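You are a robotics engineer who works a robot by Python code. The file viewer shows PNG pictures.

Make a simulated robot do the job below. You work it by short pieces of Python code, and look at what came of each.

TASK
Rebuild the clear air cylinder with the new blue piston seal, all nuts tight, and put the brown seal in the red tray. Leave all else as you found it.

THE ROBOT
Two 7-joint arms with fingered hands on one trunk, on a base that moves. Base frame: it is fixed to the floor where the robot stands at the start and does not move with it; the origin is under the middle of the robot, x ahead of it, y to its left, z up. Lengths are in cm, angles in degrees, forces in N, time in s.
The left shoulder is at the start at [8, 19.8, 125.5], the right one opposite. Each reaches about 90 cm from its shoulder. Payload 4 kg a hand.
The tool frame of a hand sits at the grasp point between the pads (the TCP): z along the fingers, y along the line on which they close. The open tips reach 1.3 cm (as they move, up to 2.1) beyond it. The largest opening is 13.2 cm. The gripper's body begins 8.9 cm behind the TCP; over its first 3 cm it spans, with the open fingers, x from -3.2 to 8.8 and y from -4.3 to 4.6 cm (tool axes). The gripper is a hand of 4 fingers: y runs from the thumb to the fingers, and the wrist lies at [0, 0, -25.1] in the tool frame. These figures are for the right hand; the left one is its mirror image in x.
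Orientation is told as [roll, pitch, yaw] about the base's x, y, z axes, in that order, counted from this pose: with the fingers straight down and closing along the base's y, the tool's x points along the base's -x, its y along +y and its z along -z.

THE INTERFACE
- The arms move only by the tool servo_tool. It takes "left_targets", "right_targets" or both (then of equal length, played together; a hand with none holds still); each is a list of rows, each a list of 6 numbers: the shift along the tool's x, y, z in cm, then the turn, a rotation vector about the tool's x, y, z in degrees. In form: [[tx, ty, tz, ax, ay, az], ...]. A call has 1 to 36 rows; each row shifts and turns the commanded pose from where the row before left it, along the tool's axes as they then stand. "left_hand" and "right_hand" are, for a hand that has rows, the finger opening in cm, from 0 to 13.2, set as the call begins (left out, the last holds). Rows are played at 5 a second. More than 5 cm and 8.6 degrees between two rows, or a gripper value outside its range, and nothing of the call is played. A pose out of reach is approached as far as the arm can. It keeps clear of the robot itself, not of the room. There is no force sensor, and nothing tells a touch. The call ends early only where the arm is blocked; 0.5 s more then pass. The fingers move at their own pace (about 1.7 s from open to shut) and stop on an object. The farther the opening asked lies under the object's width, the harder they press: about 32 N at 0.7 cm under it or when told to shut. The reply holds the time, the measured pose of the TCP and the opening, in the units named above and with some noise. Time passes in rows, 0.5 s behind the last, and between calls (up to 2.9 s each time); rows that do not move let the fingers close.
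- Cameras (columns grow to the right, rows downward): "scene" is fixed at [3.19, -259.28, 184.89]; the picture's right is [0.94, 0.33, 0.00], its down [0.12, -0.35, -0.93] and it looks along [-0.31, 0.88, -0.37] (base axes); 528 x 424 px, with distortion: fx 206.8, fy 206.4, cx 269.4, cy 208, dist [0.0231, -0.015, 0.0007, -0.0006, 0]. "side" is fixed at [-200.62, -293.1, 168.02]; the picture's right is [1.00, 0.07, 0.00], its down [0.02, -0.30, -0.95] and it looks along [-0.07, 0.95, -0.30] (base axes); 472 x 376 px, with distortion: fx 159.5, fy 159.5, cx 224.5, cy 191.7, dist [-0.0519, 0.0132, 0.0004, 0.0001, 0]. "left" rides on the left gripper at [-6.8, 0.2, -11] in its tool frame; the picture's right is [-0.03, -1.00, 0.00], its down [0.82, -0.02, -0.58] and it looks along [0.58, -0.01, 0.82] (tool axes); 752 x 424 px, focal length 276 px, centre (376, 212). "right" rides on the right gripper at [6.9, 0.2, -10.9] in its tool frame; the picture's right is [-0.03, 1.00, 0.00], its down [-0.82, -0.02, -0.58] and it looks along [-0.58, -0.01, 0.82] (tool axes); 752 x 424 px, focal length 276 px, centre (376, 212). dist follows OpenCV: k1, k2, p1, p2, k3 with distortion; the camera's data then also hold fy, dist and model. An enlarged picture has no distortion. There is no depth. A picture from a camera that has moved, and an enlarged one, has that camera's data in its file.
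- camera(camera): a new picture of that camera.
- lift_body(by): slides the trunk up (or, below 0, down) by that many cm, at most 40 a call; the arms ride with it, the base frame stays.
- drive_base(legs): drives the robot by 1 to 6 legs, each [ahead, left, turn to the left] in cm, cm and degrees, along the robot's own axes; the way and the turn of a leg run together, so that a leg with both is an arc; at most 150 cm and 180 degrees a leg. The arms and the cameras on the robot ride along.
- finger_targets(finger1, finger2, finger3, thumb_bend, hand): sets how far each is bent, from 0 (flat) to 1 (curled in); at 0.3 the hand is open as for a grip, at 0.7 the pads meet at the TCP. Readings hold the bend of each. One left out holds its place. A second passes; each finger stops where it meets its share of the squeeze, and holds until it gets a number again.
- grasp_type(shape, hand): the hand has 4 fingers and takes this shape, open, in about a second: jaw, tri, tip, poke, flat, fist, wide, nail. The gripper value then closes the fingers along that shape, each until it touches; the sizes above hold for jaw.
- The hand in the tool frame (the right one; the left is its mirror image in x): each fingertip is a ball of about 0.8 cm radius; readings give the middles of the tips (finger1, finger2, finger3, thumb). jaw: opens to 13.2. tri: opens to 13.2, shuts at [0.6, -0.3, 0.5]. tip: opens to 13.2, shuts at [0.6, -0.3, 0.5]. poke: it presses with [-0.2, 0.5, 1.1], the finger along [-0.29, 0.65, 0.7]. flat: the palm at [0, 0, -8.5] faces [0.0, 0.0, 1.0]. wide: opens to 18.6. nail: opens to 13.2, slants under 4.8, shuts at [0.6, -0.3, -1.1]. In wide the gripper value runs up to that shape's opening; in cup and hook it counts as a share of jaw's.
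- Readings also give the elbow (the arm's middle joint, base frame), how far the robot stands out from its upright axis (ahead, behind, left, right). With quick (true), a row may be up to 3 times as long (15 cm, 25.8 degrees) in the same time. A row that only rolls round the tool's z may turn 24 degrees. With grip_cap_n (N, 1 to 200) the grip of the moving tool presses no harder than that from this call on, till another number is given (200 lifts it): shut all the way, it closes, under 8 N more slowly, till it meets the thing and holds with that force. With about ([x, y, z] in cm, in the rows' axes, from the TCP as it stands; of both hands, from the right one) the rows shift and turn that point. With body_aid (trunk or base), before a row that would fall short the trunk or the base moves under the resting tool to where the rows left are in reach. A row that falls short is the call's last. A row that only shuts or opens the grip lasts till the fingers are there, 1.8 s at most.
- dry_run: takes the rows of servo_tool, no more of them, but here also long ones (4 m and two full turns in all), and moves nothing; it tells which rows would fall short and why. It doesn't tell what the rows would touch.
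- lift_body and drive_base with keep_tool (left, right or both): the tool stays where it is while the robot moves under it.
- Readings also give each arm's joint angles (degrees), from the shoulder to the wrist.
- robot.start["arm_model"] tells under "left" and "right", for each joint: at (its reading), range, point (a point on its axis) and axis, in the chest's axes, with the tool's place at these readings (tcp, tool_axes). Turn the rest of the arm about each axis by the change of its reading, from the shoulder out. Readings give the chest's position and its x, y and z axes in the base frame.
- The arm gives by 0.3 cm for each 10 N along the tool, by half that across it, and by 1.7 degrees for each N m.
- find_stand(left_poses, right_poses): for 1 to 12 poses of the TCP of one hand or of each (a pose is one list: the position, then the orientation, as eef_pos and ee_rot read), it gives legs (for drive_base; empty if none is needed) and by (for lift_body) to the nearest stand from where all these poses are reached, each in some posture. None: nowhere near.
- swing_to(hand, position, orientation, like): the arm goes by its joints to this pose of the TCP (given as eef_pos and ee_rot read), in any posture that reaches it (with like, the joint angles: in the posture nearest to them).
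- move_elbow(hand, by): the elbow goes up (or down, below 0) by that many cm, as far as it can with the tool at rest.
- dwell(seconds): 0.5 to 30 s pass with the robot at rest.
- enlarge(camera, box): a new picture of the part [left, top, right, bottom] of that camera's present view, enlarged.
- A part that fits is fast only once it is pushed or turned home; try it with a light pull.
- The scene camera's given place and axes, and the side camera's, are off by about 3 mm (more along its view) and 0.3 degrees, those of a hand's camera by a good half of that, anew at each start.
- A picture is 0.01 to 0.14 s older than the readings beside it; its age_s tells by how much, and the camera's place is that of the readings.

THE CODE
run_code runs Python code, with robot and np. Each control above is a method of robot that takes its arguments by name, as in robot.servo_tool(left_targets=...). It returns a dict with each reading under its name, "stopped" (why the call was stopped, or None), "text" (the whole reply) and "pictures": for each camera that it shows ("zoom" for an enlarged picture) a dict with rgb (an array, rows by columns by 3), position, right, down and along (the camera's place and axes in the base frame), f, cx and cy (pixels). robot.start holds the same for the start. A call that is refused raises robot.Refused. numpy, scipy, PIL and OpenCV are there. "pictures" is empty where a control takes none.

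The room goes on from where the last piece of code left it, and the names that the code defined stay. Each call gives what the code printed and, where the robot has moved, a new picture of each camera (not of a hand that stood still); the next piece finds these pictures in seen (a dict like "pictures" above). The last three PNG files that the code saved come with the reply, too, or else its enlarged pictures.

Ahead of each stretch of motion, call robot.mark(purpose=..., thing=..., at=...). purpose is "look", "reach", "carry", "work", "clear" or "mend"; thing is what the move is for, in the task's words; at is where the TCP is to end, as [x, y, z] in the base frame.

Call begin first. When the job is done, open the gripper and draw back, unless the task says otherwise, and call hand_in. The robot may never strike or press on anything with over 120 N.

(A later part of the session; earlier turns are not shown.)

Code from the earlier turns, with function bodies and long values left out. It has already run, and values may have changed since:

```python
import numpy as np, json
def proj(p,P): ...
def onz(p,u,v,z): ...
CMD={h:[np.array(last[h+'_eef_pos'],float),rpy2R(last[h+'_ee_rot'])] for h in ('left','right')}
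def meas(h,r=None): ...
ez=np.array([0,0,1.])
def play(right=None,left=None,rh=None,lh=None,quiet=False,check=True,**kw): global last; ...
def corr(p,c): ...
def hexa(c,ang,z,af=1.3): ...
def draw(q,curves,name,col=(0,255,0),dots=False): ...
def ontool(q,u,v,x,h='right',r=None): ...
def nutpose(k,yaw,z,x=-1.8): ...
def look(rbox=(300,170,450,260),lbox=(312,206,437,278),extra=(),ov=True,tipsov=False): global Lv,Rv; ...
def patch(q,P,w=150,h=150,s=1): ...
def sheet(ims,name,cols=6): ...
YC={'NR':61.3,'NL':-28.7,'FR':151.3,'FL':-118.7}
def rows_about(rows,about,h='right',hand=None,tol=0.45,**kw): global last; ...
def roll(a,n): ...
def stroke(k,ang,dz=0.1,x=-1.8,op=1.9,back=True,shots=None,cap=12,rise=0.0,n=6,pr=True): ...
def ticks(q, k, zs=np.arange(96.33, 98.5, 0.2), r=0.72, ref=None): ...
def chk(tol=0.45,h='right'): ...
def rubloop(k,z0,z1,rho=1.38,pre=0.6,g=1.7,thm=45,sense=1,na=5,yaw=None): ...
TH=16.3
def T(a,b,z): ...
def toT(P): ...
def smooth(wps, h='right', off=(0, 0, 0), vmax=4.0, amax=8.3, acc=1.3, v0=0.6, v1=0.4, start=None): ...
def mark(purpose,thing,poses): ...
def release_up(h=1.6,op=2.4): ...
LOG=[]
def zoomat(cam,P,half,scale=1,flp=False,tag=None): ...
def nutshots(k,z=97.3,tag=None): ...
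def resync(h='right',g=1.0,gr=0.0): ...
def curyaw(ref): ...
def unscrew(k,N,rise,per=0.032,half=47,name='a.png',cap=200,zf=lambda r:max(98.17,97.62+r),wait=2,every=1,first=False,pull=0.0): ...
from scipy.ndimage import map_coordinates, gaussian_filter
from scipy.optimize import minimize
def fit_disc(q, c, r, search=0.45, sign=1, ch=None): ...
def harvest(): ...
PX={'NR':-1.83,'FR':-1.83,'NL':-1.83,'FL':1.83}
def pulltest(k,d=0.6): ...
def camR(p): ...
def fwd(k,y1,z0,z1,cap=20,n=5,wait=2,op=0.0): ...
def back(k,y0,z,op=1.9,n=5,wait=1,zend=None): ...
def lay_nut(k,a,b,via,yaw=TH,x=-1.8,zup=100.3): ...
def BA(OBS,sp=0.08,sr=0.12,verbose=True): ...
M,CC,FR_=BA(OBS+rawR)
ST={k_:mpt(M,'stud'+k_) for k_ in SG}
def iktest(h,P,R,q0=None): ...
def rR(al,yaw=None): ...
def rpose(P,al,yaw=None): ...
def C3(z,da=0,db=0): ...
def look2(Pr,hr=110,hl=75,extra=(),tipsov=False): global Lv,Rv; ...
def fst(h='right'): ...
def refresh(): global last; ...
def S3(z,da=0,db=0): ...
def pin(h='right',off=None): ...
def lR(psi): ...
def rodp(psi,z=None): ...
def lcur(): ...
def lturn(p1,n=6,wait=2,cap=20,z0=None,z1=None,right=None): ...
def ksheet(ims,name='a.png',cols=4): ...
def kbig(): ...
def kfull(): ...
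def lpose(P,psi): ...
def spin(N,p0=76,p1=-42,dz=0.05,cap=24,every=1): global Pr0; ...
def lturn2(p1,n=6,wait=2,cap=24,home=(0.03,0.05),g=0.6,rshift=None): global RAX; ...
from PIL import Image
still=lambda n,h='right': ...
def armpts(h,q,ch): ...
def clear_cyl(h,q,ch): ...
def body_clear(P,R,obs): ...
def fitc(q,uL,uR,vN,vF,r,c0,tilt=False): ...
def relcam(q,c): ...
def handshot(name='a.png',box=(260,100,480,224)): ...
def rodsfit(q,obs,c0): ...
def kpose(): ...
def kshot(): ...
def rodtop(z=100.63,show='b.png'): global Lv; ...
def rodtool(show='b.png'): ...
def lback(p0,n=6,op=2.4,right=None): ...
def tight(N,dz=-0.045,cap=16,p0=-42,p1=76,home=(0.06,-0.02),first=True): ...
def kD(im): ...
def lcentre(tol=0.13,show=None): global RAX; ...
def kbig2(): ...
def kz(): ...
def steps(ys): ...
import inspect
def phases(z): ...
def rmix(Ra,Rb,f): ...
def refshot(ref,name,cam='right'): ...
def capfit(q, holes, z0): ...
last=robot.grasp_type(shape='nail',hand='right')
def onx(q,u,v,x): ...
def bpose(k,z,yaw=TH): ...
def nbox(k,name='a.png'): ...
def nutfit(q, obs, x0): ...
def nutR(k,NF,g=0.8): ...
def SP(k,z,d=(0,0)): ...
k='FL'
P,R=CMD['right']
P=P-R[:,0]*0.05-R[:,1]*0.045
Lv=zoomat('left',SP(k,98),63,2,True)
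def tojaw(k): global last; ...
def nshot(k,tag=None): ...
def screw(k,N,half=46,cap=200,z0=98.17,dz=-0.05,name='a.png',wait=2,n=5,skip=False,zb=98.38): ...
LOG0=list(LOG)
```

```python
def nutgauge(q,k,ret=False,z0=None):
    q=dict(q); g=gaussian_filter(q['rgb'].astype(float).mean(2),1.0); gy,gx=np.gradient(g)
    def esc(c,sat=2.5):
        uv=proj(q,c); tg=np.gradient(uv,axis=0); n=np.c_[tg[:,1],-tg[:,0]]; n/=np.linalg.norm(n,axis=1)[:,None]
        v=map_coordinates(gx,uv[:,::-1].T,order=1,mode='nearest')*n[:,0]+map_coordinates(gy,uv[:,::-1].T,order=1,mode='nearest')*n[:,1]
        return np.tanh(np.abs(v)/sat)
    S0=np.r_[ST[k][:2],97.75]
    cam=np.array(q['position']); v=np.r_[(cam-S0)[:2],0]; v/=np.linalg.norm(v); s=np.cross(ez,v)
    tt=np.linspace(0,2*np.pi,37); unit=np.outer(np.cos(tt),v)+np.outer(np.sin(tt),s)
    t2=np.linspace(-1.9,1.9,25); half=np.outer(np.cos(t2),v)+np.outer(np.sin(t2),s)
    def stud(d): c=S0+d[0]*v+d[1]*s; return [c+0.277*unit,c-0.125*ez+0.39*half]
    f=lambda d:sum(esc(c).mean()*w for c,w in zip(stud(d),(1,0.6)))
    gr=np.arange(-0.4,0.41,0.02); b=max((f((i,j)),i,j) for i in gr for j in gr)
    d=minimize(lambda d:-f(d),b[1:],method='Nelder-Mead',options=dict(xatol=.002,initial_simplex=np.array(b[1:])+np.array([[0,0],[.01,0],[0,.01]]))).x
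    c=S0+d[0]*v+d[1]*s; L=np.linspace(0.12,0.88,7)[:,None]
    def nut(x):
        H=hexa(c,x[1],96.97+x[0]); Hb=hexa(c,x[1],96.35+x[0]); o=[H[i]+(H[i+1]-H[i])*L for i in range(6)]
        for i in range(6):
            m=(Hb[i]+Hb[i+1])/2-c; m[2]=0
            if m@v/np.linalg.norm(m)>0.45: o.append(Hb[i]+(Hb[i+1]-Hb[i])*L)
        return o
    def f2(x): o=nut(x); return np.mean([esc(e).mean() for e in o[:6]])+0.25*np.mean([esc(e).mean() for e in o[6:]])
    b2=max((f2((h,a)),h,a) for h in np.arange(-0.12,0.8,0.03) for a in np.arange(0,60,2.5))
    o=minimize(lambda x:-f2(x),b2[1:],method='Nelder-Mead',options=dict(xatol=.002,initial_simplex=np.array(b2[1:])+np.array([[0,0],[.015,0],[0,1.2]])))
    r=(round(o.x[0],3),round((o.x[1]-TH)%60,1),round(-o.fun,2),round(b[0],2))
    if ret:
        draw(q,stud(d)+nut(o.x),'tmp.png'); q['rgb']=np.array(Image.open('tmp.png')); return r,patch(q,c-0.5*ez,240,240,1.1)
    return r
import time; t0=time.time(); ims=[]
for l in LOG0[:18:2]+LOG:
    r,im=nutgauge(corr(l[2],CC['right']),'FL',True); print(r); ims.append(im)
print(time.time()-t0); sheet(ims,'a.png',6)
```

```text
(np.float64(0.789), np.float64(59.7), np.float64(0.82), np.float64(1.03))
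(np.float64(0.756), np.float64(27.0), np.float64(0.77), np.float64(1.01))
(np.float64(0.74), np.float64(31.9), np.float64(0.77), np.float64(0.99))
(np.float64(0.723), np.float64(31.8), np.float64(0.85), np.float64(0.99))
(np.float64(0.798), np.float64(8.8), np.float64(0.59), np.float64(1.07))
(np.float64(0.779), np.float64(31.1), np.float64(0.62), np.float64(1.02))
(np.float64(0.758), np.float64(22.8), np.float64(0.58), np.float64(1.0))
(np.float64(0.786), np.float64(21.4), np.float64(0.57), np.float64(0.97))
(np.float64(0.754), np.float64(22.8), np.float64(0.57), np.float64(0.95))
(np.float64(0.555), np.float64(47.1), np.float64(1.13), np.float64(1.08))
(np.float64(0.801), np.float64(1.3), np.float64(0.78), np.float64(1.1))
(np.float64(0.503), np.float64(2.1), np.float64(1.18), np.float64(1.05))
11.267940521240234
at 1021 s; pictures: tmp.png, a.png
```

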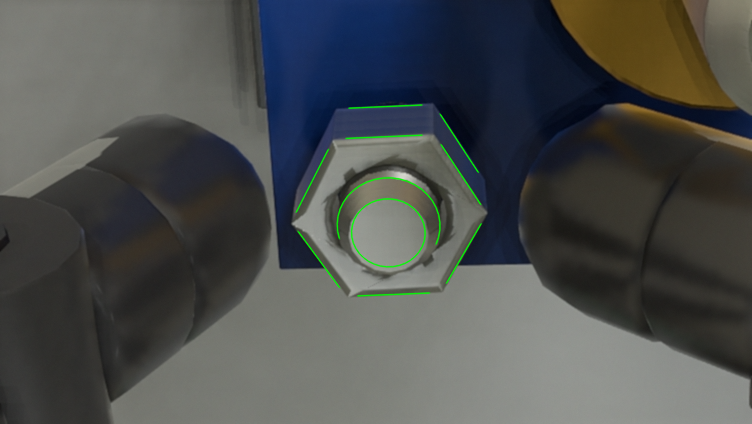

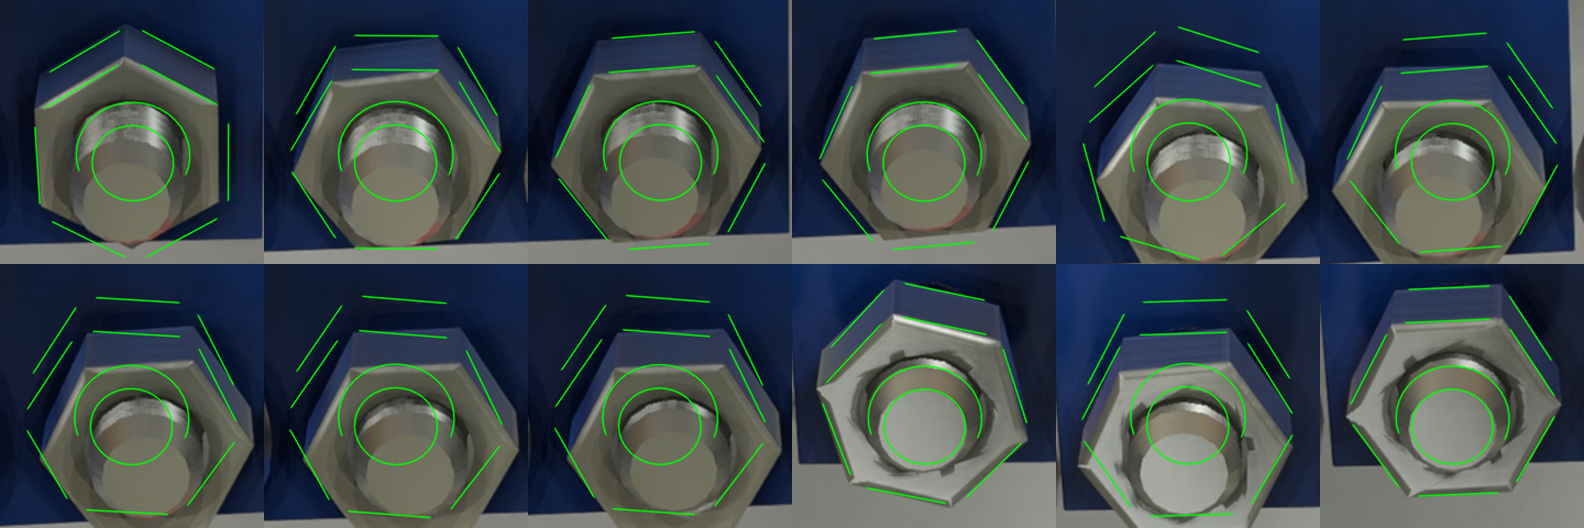

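```python
def nutgauge(q,k,ret=False,h0=0.3):
    q=dict(q); rgb=q['rgb'].astype(float); g=gaussian_filter(rgb.mean(2),1.0); gy,gx=np.gradient(g)
    g2=gaussian_filter(rgb[:,:,2]-rgb[:,:,0],1.0); hy,hx=np.gradient(g2)
    mc=lambda A,uv:map_coordinates(A,uv[:,::-1].T,order=1,mode='nearest')
    def edge(uv,n,sat=2.5):
        v=np.abs(mc(gx,uv)*n[:,0]+mc(gy,uv)*n[:,1])+0.7*np.abs(mc(hx,uv)*n[:,0]+mc(hy,uv)*n[:,1]); return np.tanh(v/sat)
    def nrm(uv): tg=np.gradient(uv,axis=0); n=np.c_[tg[:,1],-tg[:,0]]; return n/np.linalg.norm(n,axis=1)[:,None]
    S0=np.r_[ST[k][:2],97.75]; cam=np.array(q['position']); v=np.r_[(cam-S0)[:2],0]; v/=np.linalg.norm(v); s=np.cross(ez,v)
    L=np.linspace(0.12,0.88,7)[:,None]
    def nut(c,h,ang):
        H=hexa(c,ang,96.97+h); Hb=hexa(c,ang,96.35+h); o=[H[i]+(H[i+1]-H[i])*L for i in range(6)]
        for i in range(6):
            m=(Hb[i]+Hb[i+1])/2-c; m[2]=0
            if m@v/np.linalg.norm(m)>0.45: o.append(Hb[i]+(Hb[i+1]-Hb[i])*L)
        return o
    def prep(o):
        uvs=[proj(q,e) for e in o]; w=np.concatenate([np.full(7,1/42 if i<6 else 0.3/7/(len(o)-6)) for i in range(len(o))])
        return np.vstack(uvs),np.vstack([nrm(u) for u in uvs]),w
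    best=(-1,)
    sh=np.array([(i,j) for i in range(-60,61,2) for j in range(-60,61,2)],float)
    for a in np.arange(0,60,3):
        uv,n,w=prep(nut(S0,h0,a)); U=(uv[None]+sh[:,None]).reshape(-1,2); sc=edge(U,np.tile(n,(len(sh),1))).reshape(len(sh),-1)@w
        i=sc.argmax()
        if sc[i]>best[0]: best=(sc[i],a,sh[i])
    u0=proj(q,np.r_[S0[:2],96.97+h0])[0]+best[2]; c=onz(q,*u0,96.97+h0)
    def f(x): uv,n,w=prep(nut(np.r_[x[:2],0],h0,x[2])); return -edge(uv,n,4)@w
    x0=np.r_[c[:2],best[1]]; o=minimize(f,x0,method='Nelder-Mead',options=dict(xatol=.002,fatol=1e-4,initial_simplex=x0+np.array([[0,0,0],[.01,0,0],[0,.01,0],[0,0,1.5]])))
    c=np.r_[o.x[:2],96.97+h0]
    tt=np.linspace(0,2*np.pi,49); unit=np.outer(np.cos(tt),v)+np.outer(np.sin(tt),s)
    inner=np.vstack([r*unit[:-1:2] for r in (0.06,0.14,0.2,0.245)])
    def fs(x):
        p=c+ez*x[0]+s*x[1]; uv=proj(q,p+0.277*unit); return -(edge(uv,nrm(uv),2.0).mean()-0.06*mc(g,proj(q,p+inner)).std())
    b=min((fs((d,l)),d,l) for d in np.arange(0.05,0.95,0.015) for l in np.arange(-0.04,0.041,0.01))
    o2=minimize(fs,b[1:],method='Nelder-Mead',options=dict(xatol=.001,initial_simplex=np.array(b[1:])+np.array([[0,0],[.008,0],[0,.005]])))
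    r=tuple(float(round(t,3)) for t in (0.78-o2.x[0],(o.x[2]-TH)%60,o2.x[1],-o.fun,-o2.fun))
    if ret:
        draw(q,[c+ez*o2.x[0]+s*o2.x[1]+0.277*unit]+nut(c,h0,o.x[2]),'tmp.png'); q['rgb']=np.array(Image.open('tmp.png')); return r,patch(q,c,240,240,1.1)
    return r
t0=time.time(); ims=[]
for l in LOG0[:18:2]+LOG:
    r,im=nutgauge(corr(l[2],CC['right']),'FL',True); print(r); ims.append(im)
print(time.time()-t0); sheet(ims,'a.png',6)
```

```text
(0.049, 59.997, 0.003, 1.271, 0.709)
(0.106, 33.506, -0.001, 1.292, 0.67)
(0.136, 31.871, -0.005, 1.295, 0.697)
(0.212, 32.243, -0.006, 1.297, 0.677)
(0.28, 22.201, -0.006, 1.293, 0.738)
(0.236, 27.411, -0.011, 1.293, 0.499)
(0.371, 30.52, -0.038, 1.234, 0.494)
(0.369, 28.809, -0.006, 1.214, 0.462)
(0.441, 29.64, -0.019, 1.234, 0.481)
(0.392, 44.509, 0.057, 1.153, 0.331)
(0.387, 5.068, 0.051, 1.263, 0.393)
(0.311, 3.055, 0.038, 1.256, 0.301)
10.383371591567993
at 1021 s; pictures: tmp.png, a.png
```

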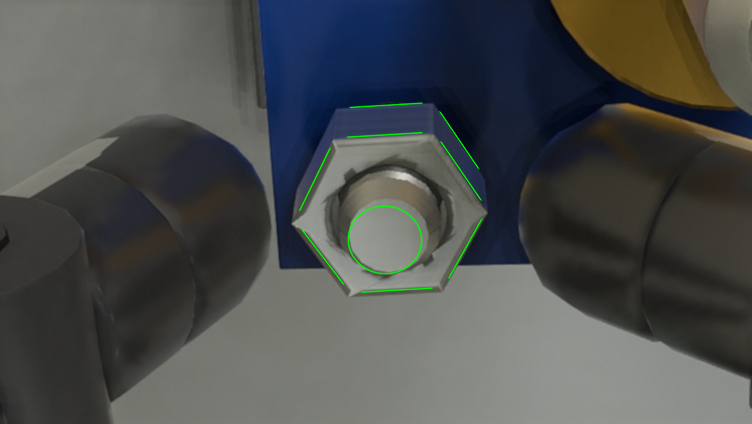

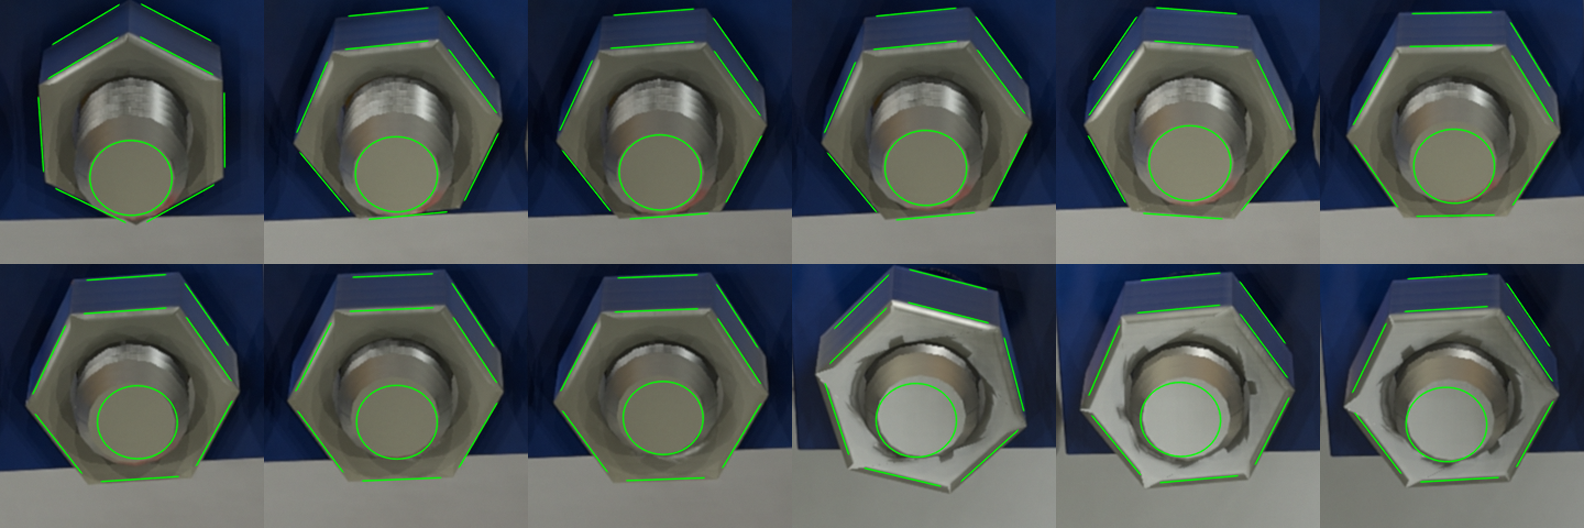

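```python
src=None
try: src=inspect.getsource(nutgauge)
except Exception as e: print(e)
src=src.replace("0.06*mc(g,proj(q,p+inner)).std()","0.012*mc(g,proj(q,p+inner)).std()").replace("0.277","0.272").replace("(0.06,0.14,0.2,0.245)","(0.06,0.14,0.2,0.23)").replace("edge(uv,nrm(uv),2.0)","edge(uv,nrm(uv),2.5)")
GSRC=src; exec(src)
ims=[]
for l in LOG0[:18:2]+LOG:
    r,im=nutgauge(corr(l[2],CC['right']),'FL',True); print(r); ims.append(im)
sheet(ims,'a.png',6)
```

```text
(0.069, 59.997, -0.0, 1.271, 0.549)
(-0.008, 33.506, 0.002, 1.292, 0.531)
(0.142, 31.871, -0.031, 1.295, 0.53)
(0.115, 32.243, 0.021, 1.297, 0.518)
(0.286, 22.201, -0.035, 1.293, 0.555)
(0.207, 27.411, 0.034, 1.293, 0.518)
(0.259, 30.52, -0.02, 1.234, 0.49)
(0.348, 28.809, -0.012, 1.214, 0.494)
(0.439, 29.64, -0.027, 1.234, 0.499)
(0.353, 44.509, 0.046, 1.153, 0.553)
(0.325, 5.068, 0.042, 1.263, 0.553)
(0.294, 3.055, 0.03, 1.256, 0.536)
at 1021 s; pictures: tmp.png, a.png
```

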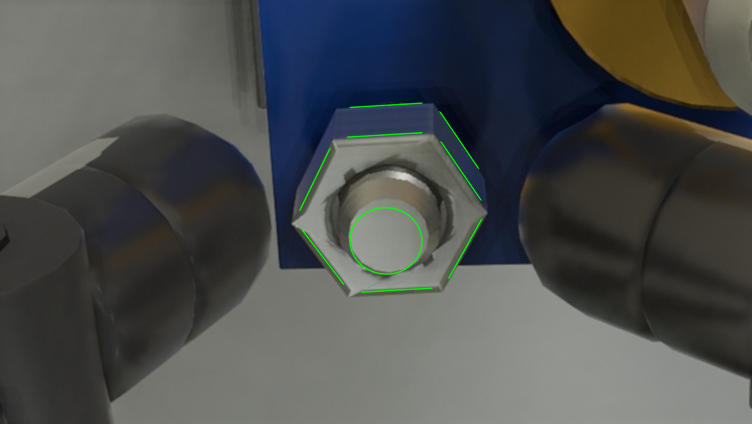

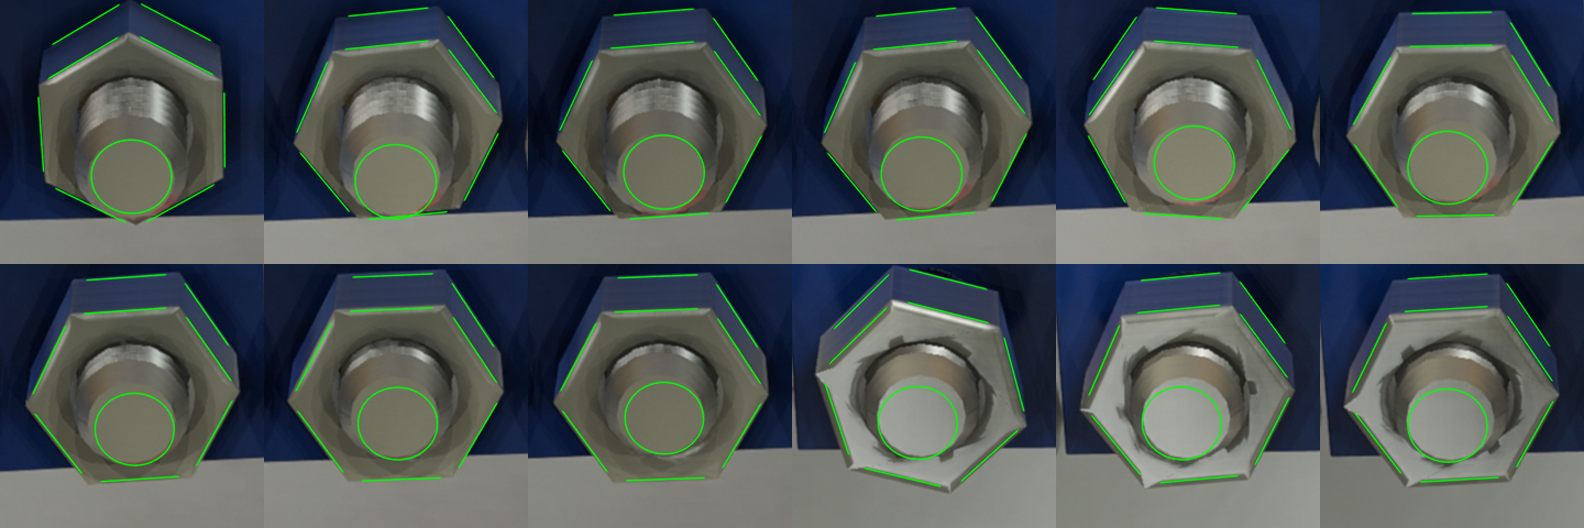

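```python
src=GSRC.replace("p=c+ez*x[0]+s*x[1]; uv=proj(q,p+0.272*unit); return -(edge(uv,nrm(uv),2.5).mean()-0.012*mc(g,proj(q,p+inner)).std())",
"p=c+ez*x[0]+s*x[1]; uv=proj(q,p+0.28*unit); u2=proj(q,p-0.125*ez+0.39*unit[np.r_[35:48,0:14]]); return -(edge(uv[np.r_[33:48,0:16]],nrm(uv)[np.r_[33:48,0:16]],2.5).mean()+0.2*edge(uv,nrm(uv),2.5).mean()+0.6*edge(u2,nrm(u2),2.5).mean()-0.06*mc(g,proj(q,p+inner)).std())")
assert src!=GSRC; exec(src); GSRC2=src
ims=[]
for l in LOG0[:18:2]+LOG:
    r,im=nutgauge(corr(l[2],CC['right']),'FL',True); print(r); ims.append(im)
sheet(ims,'a.png',6)
```

```text
(0.062, 59.997, 0.001, 1.271, 1.46)
(0.115, 33.506, -0.001, 1.292, 1.467)
(0.15, 31.871, -0.007, 1.295, 1.453)
(0.228, 32.243, -0.006, 1.297, 1.472)
(0.291, 22.201, -0.006, 1.293, 1.5)
(0.365, 27.411, -0.003, 1.293, 1.274)
(0.414, 30.52, -0.002, 1.234, 1.227)
(0.506, 28.809, 0.0, 1.214, 1.175)
(0.54, 29.64, -0.005, 1.234, 1.179)
(0.535, 44.509, 0.037, 1.153, 1.093)
(0.484, 5.068, 0.023, 1.263, 1.177)
(0.459, 3.055, 0.022, 1.256, 1.089)
at 1021 s; pictures: tmp.png, a.png
```

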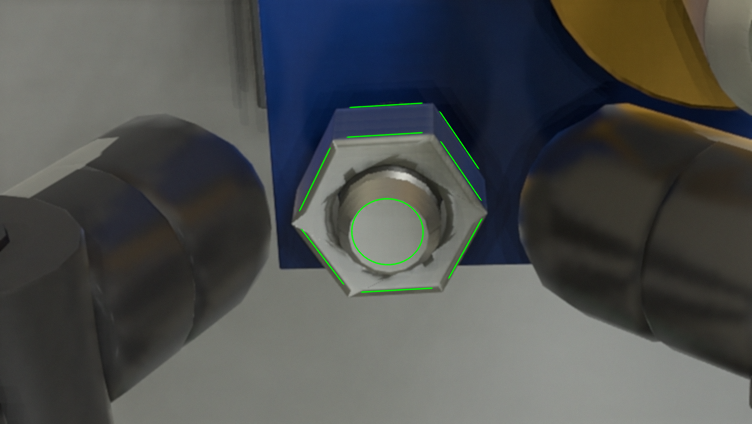

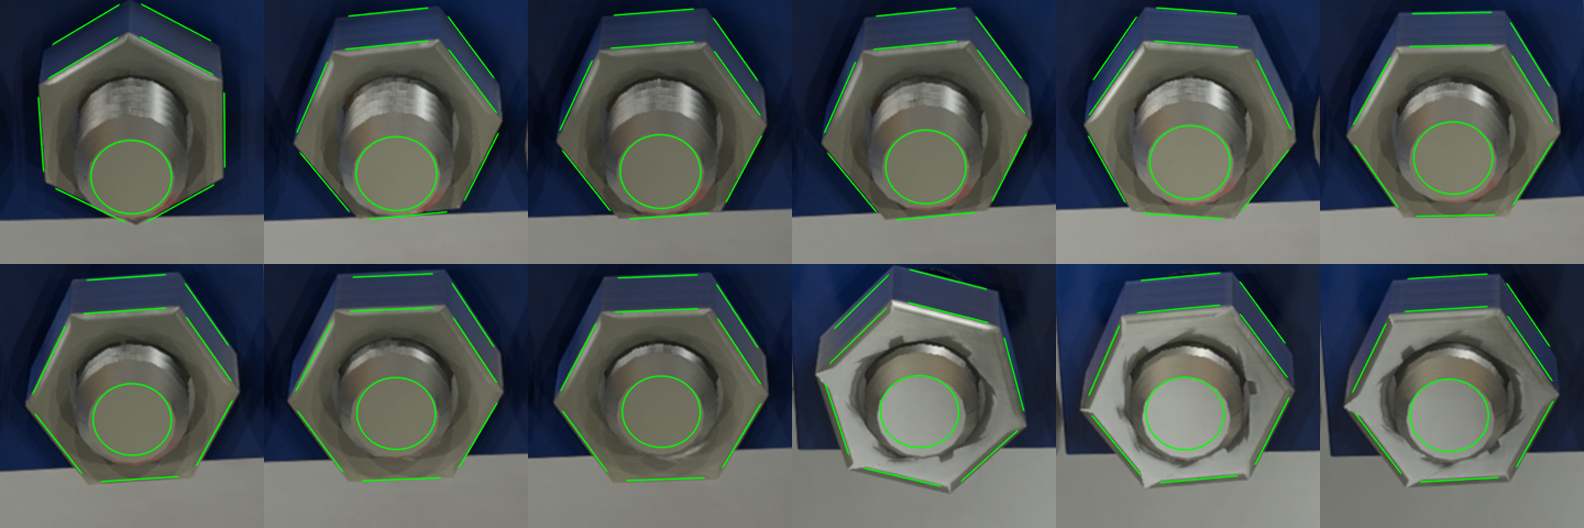

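```python
def gauges(k,n):
    print([nutgauge(corr(l[2],CC['right']),k)[:3] for l in LOG[-n:]])
screw('FL',5,cap=12,z0=98.1,dz=-0.03)
gauges('FL',5)
```

```text
0 dt 1.7 2.2 back [0.   0.02 0.06] err [ 0.21 -0.02 -0.17] z 97.9 yaw 15.1 tips 1.2 -1.22
1 dt 1.7 2.3 back [-0.01  0.04 -0.08] err [ 0.15 -0.01 -0.16] z 97.91 yaw 15.2 tips 1.22 -1.17
2 dt 1.7 2.4 back [0.23 0.1  0.  ] err [ 0.05  0.07 -0.09] z 97.98 yaw 15.4 tips 1.2 -1.14
3 dt 1.6 2.3 back [ 0.07  0.09 -0.02] err [ 0.05  0.1  -0.17] z 97.9 yaw 15.2 tips 1.23 -1.19
4 dt 1.6 2.1 back [ 0.07  0.11 -0.06] err [ 0.09 -0.06 -0.04] z 98.03 yaw 15.0 tips 1.18 -1.25
[(0.484, 0.135, 0.009), (0.423, 56.541, -0.001), (0.432, 59.266, 0.005), (0.374, 57.097, 0.0), (0.387, 58.242, 0.001)]
at 1041 s; pictures: scene, right, side, a.png
```

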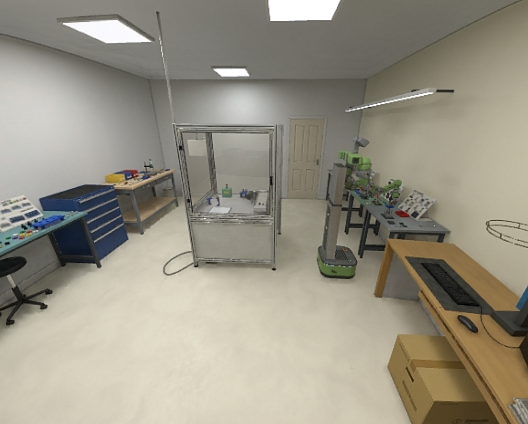

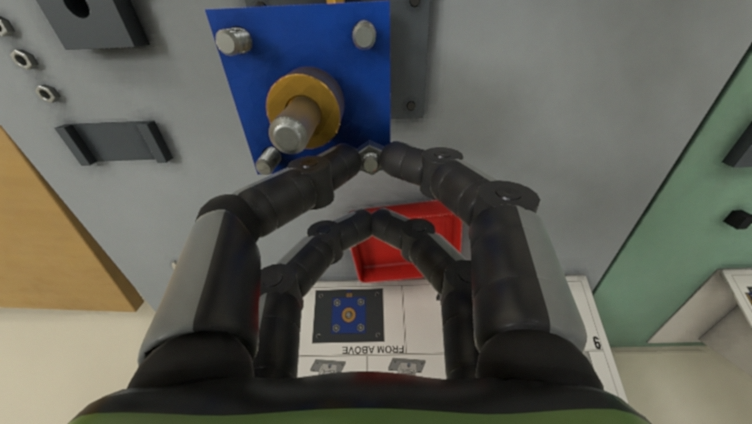

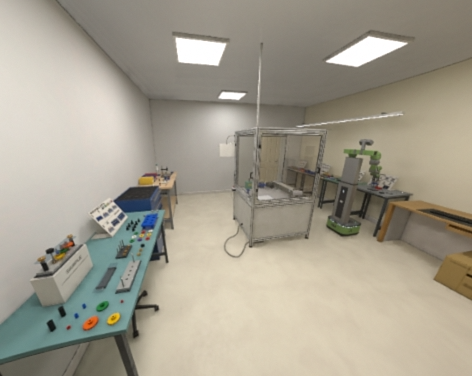

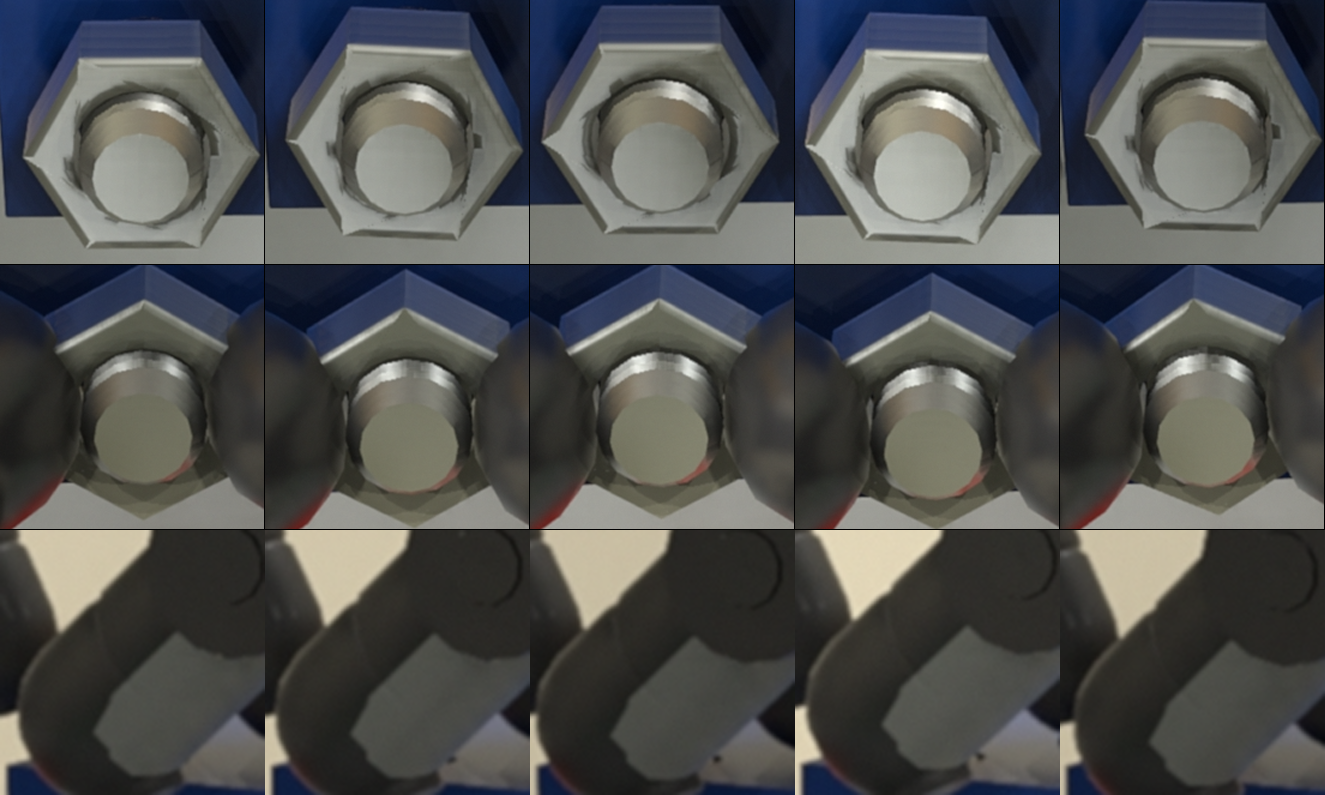

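```python
screw('FL',7,cap=12,z0=98.12,dz=-0.02,half=47)
gauges('FL',7)
```

```text
0 dt 1.6 2.3 back [ 0.06  0.11 -0.07] err [0.06 0.03 0.24] z 98.34 yaw 13.8 tips 0.88 -0.74
1 dt 1.7 2.3 back [-0.12  0.    0.05] err [-0.02  0.23  0.33] z 98.43 yaw 13.9 tips 0.65 -0.82
2 dt 1.7 2.1 back [-0.05 -0.04 -0.02] err [0.12 0.08 0.28] z 98.38 yaw 13.8 tips 0.78 -0.78
3 dt 1.7 2.3 back [-0.03 -0.04 -0.03] err [-0.08  0.16  0.37] z 98.47 yaw 13.7 tips 0.71 -0.93
4 dt 1.7 2.3 back [-0.03 -0.07 -0.01] err [-0.04  0.02  0.33] z 98.43 yaw 13.9 tips 0.78 -0.78
5 dt 1.8 2.3 back [-0.02 -0.09  0.14] err [0.07 0.25 0.43] z 98.53 yaw 14.0 tips 0.81 -0.89
6 dt 1.7 2.3 back [ 0.14 -0.03  0.09] err [ 0.03 -0.02  0.27] z 98.37 yaw 14.0 tips 0.94 -0.8
[(0.352, 3.482, 0.002), (0.327, 59.217, 0.005), (0.29, 57.882, -0.0), (0.281, 57.218, 0.0), (0.271, 57.782, 0.003), (0.264, 7.367, 0.004), (0.229, 57.423, 0.003)]
at 1069 s; pictures: scene, right, side, a.png
```

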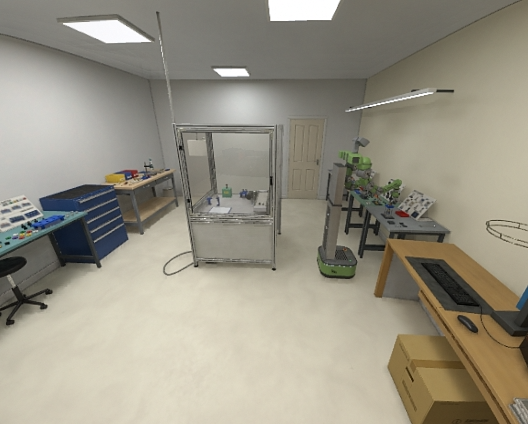

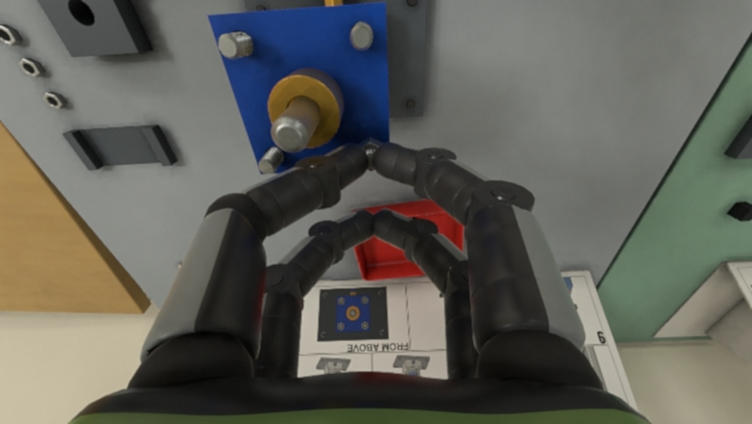

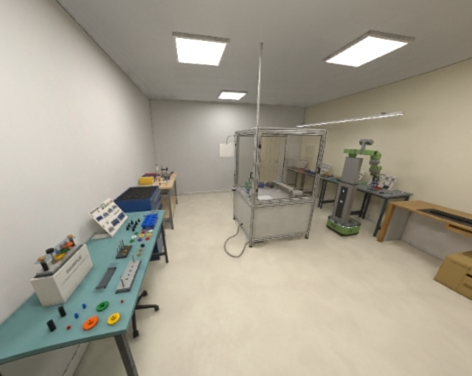

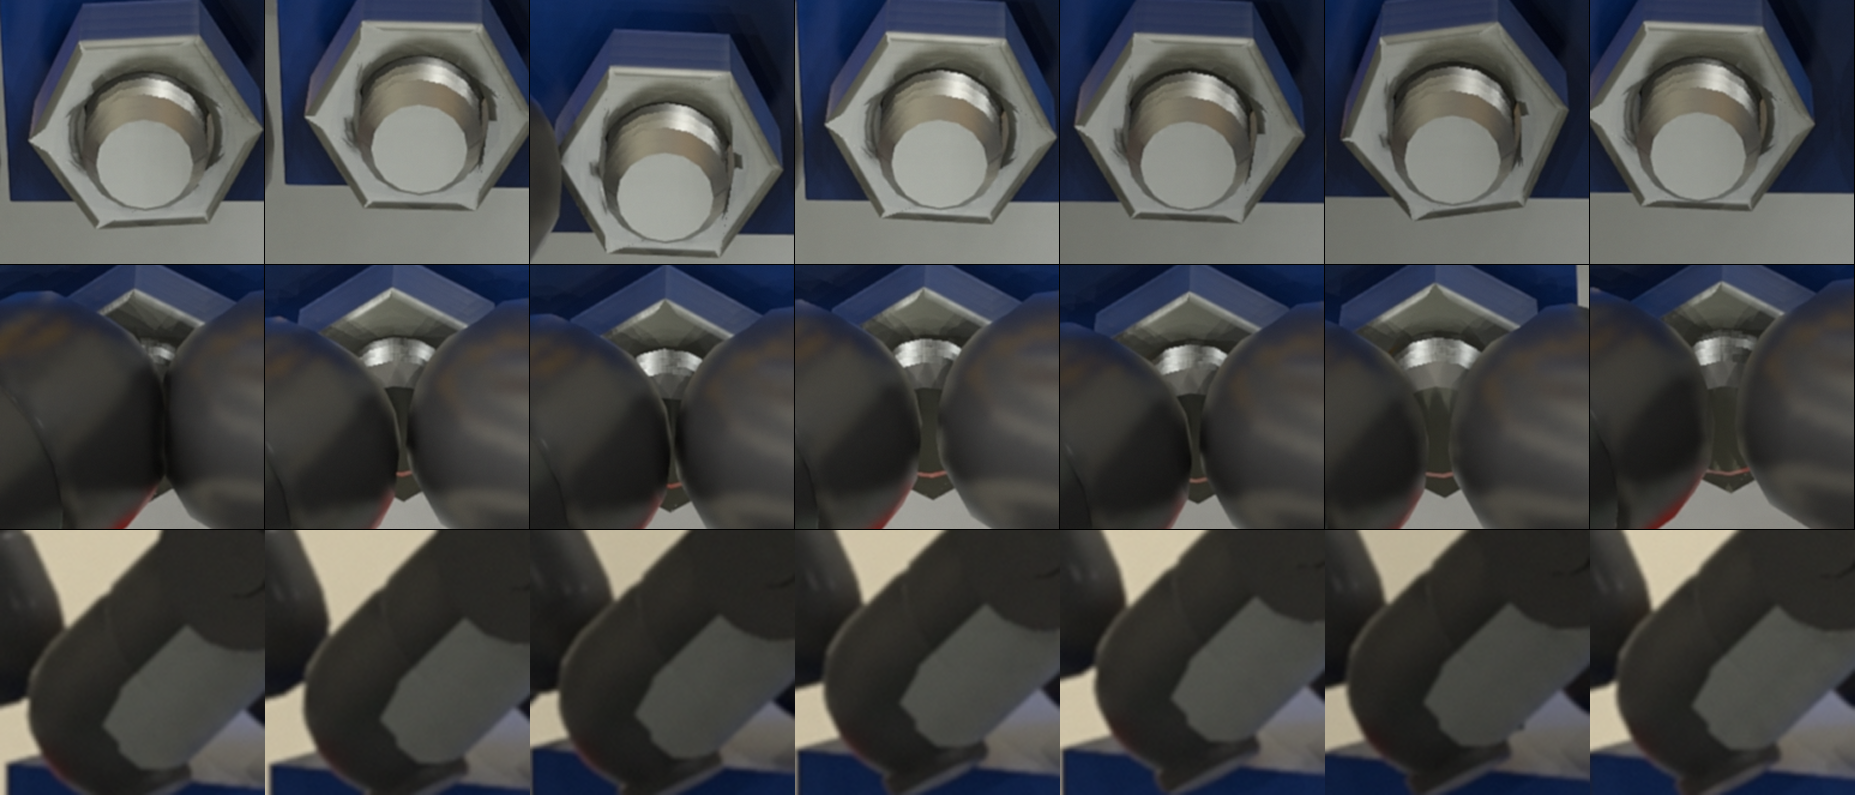

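```python
fst()
def screw(k,N,half=31,cap=12,z0=98.12,dz=-0.02,name='a.png',wait=2,skip=False,zb=98.38,y0=None,y1=None,op=1.9):
    sb=[];sf=[]; i_,j_=(1,2) if PX[k]<0 else (0,3)
    robot.mark(purpose='work',thing='nut',at=[round(float(v),2) for v in nutpose(k,YC[k]-half,z0,PX[k])[0]])
    try:
        for i in range(N):
            t0=last['t']; eb=None
            ya=YC[k]+half if (y0 is None or i>0) else y0; ye=YC[k]-half if y1 is None else y1
            if not(skip and i==0):
                eb=back(k,ya,zb,op=op,n=max(2,int(np.ceil(abs(ya-curyaw(YC[k]))/21.5))),zend=z0+0.08)
            t1=last['t']; Pn=np.r_[ST[k][:2],97.1]; sb.append(patch(zoomat('right',Pn,63,tag=k),Pn,220,220,1.0))
            e=fwd(k,ye,z0,z0+dz,cap=cap,n=max(2,int(np.ceil(abs(ye-curyaw(YC[k]))/21.5))),wait=wait)
            sf.append(patch(zoomat('right',Pn,63),Pn,220,220,1.0))
            f=np.array(last['right_fingertips'])
            print(i,'dt %.1f %.1f'%(t1-t0,last['t']-t1),'back',None if eb is None else eb.round(2),'err',e.round(2),'yaw',last['right_ee_rot'][2],'tips',f[i_,1],f[j_,1])
    finally:
        while len(sf)<len(sb): sf.append(sb[-1])
        if sb: sheet(sb+sf,name,cols=len(sb))
screw('FL',6,y0=76,z0=98.1)
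gauges('FL',6)
```

```text
open 0.48 bend [0.7, 0.71, 0.71, 0.68] tips [[1.83, 0.94, 0.31], [-1.81, 0.63, 0.38], [-1.78, -0.58, 0.36], [1.81, -0.8, 0.39]]
right t 1068.6 pos [65.91 11.27 98.37] rot [0.2, -0.1, 14.0] open 0.48 err [ 0.03 -0.02  0.27] [ 0.22 -0.05 -0.3 ] q [-24.9, 33.3, 17.3, 56.8, 128.7, 136.5, 65.4]
0 dt 1.3 1.9 back [ 0.01 -0.09  0.05] err [-0.    0.21  0.3 ] yaw 30.4 tips 0.74 -0.95
1 dt 1.3 1.9 back [ 0.03 -0.1  -0.1 ] err [0.09 0.18 0.38] yaw 30.2 tips 0.85 -0.95
2 dt 1.3 2.0 back [-0.1  -0.08  0.01] err [-0.04  0.25  0.29] yaw 30.0 tips 0.63 -1.12
3 dt 1.3 1.9 back [-0.02 -0.1   0.02] err [0.13 0.22 0.2 ] yaw 30.2 tips 0.81 -1.13
4 dt 1.3 1.9 back [-0.01  0.22 -0.01] err [0.09 0.11 0.19] yaw 30.3 tips 0.78 -0.93
5 dt 1.4 1.9 back [-0.11  0.1   0.06] err [-0.    0.11  0.29] yaw 30.2 tips 0.88 -0.86
[(0.203, 59.271, -0.001), (0.19, 14.994, -0.001), (0.161, 15.85, -0.001), (0.159, 22.891, 0.001), (0.147, 25.178, 0.003), (0.114, 20.127, 0.004)]
at 1088 s; pictures: scene, right, side, a.png
```

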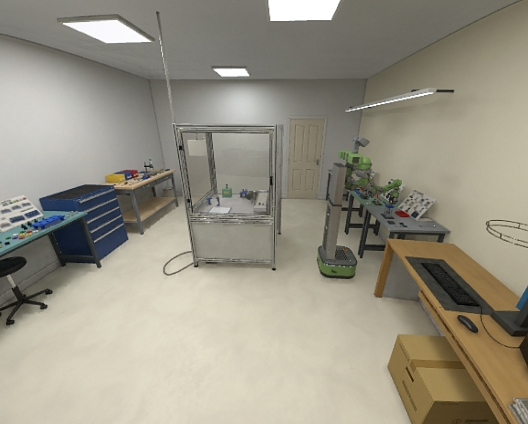

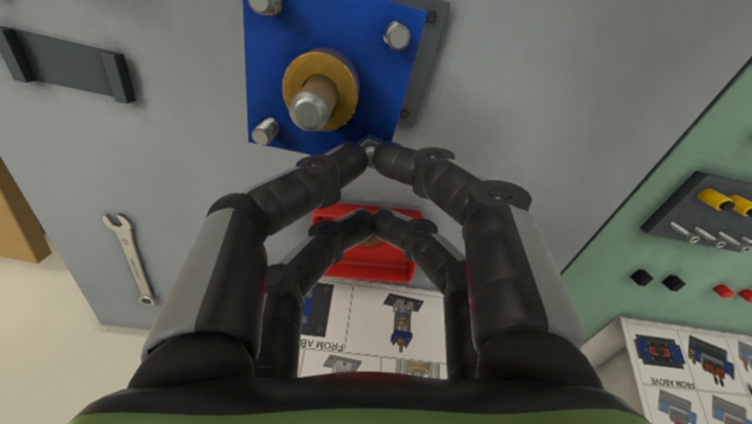

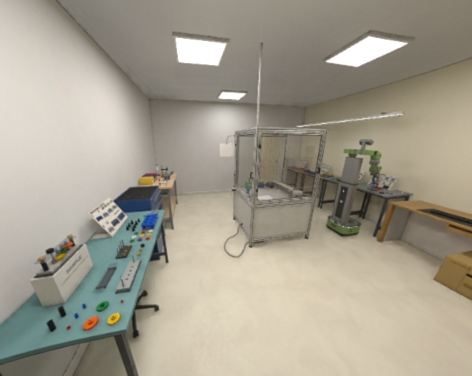

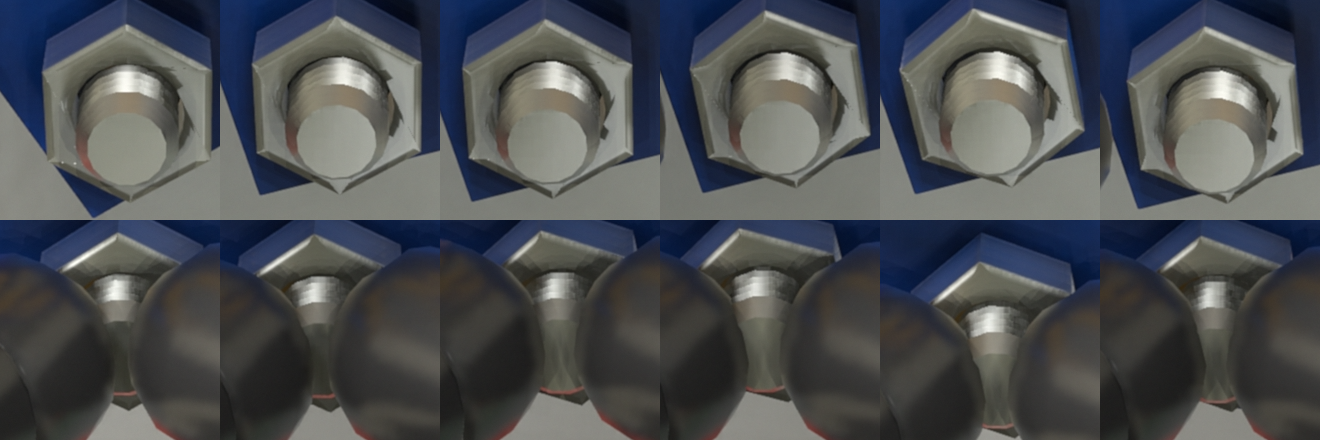

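```python
screw('FL',3,cap=200,z0=98.1,half=34,wait=3)
gauges('FL',3)
```

```text
0 dt 1.5 2.3 back [0.14 0.06 0.01] err [ 0.15 -0.03  0.2 ] yaw 27.2 tips 0.86 -0.67
1 dt 1.5 2.3 back [-0.02 -0.12 -0.1 ] err [0.1  0.27 0.17] yaw 27.3 tips 0.7 -0.98
2 dt 1.5 2.3 back [ 0.06  0.11 -0.04] err [-0.17  0.11  0.22] yaw 27.5 tips 0.78 -0.93
[(0.099, 21.514, -0.004), (0.078, 10.939, -0.003), (0.055, 11.158, 0.002)]
at 1099 s; pictures: scene, side, a.png
```

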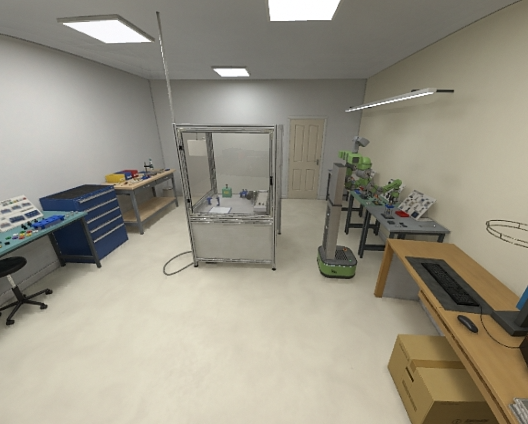

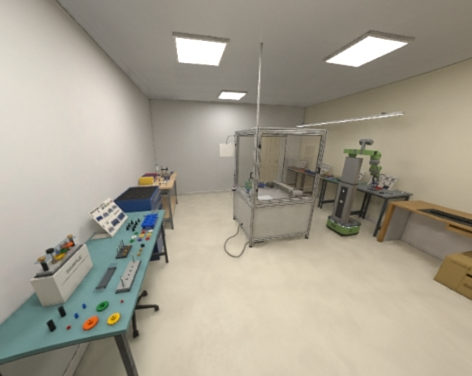

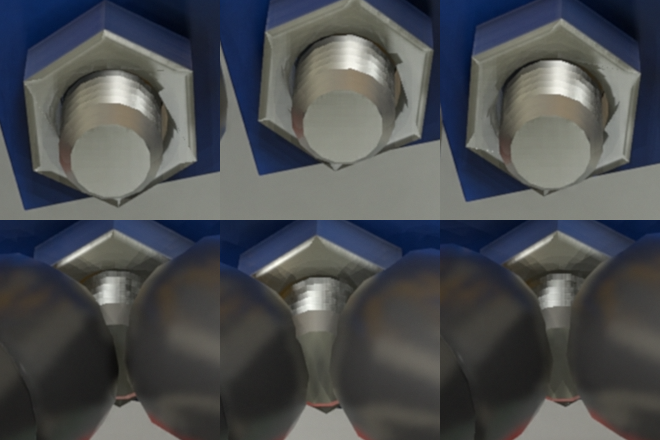

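```python
screw('FL',2,cap=200,z0=98.1,half=34,wait=3)
gauges('FL',2)
Lv=zoomat('left',SP('FL',97),63,2,True); draw(Lv,[],'b.png')
```

```text
0 dt 1.5 2.3 back [-0.11 -0.02 -0.1 ] err [-0.1  -0.    0.15] yaw 27.6 tips 0.79 -0.94
1 dt 1.5 2.3 back [ 0.07 -0.03 -0.03] err [-0.02  0.08  0.26] yaw 27.5 tips 0.79 -0.86
[(0.076, 10.881, -0.011), (0.041, 31.451, -0.005)]
at 1107 s; pictures: scene, side, a.png, b.png
```

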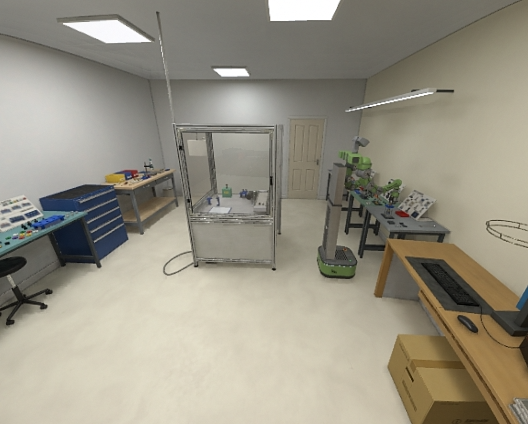

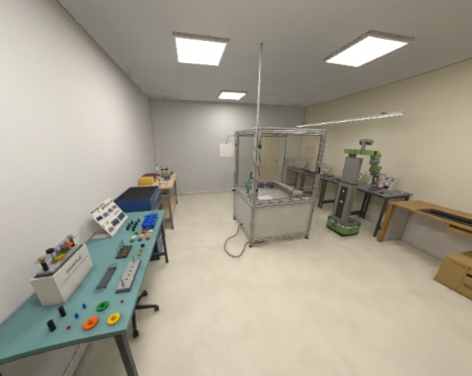

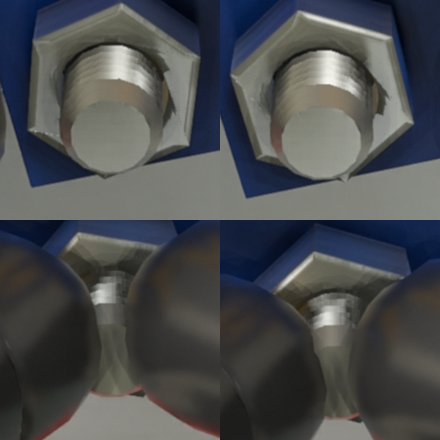

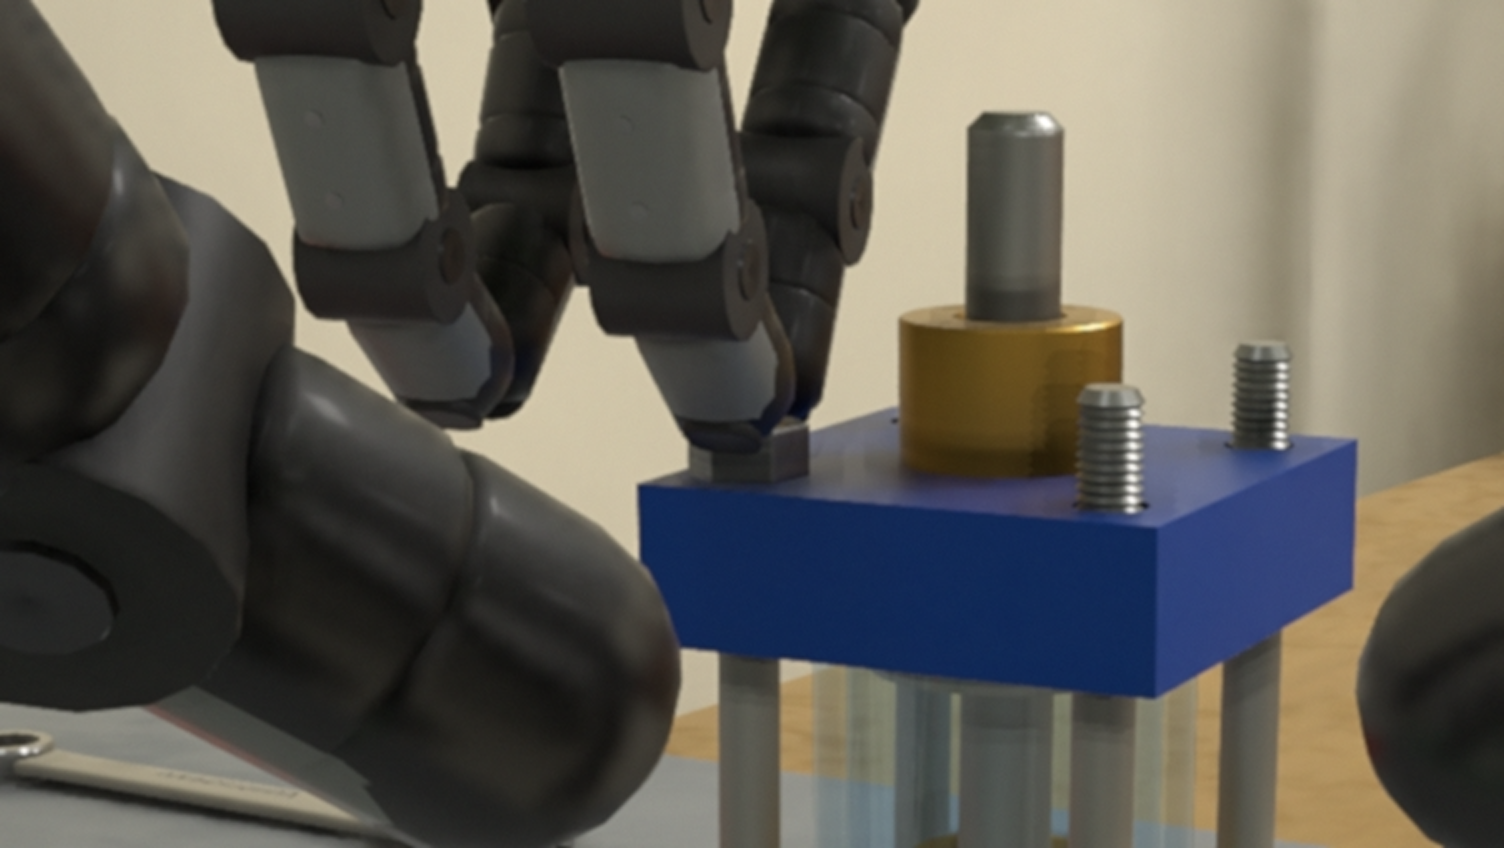

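```python
screw('FL',2,cap=200,z0=98.08,half=38,wait=3)
gauges('FL',2)
```

```text
0 dt 1.5 2.3 back [-0.01 -0.01 -0.02] err [-0.11  0.13  0.3 ] yaw 23.5 tips 0.66 -1.01
1 dt 1.5 2.5 back [-0.04 -0.08 -0.12] err [-0.05  0.13  0.3 ] yaw 23.5 tips 0.81 -0.95
[(0.05, 22.673, -0.006), (0.048, 18.752, -0.005)]
at 1115 s; pictures: scene, right, side, a.png
```

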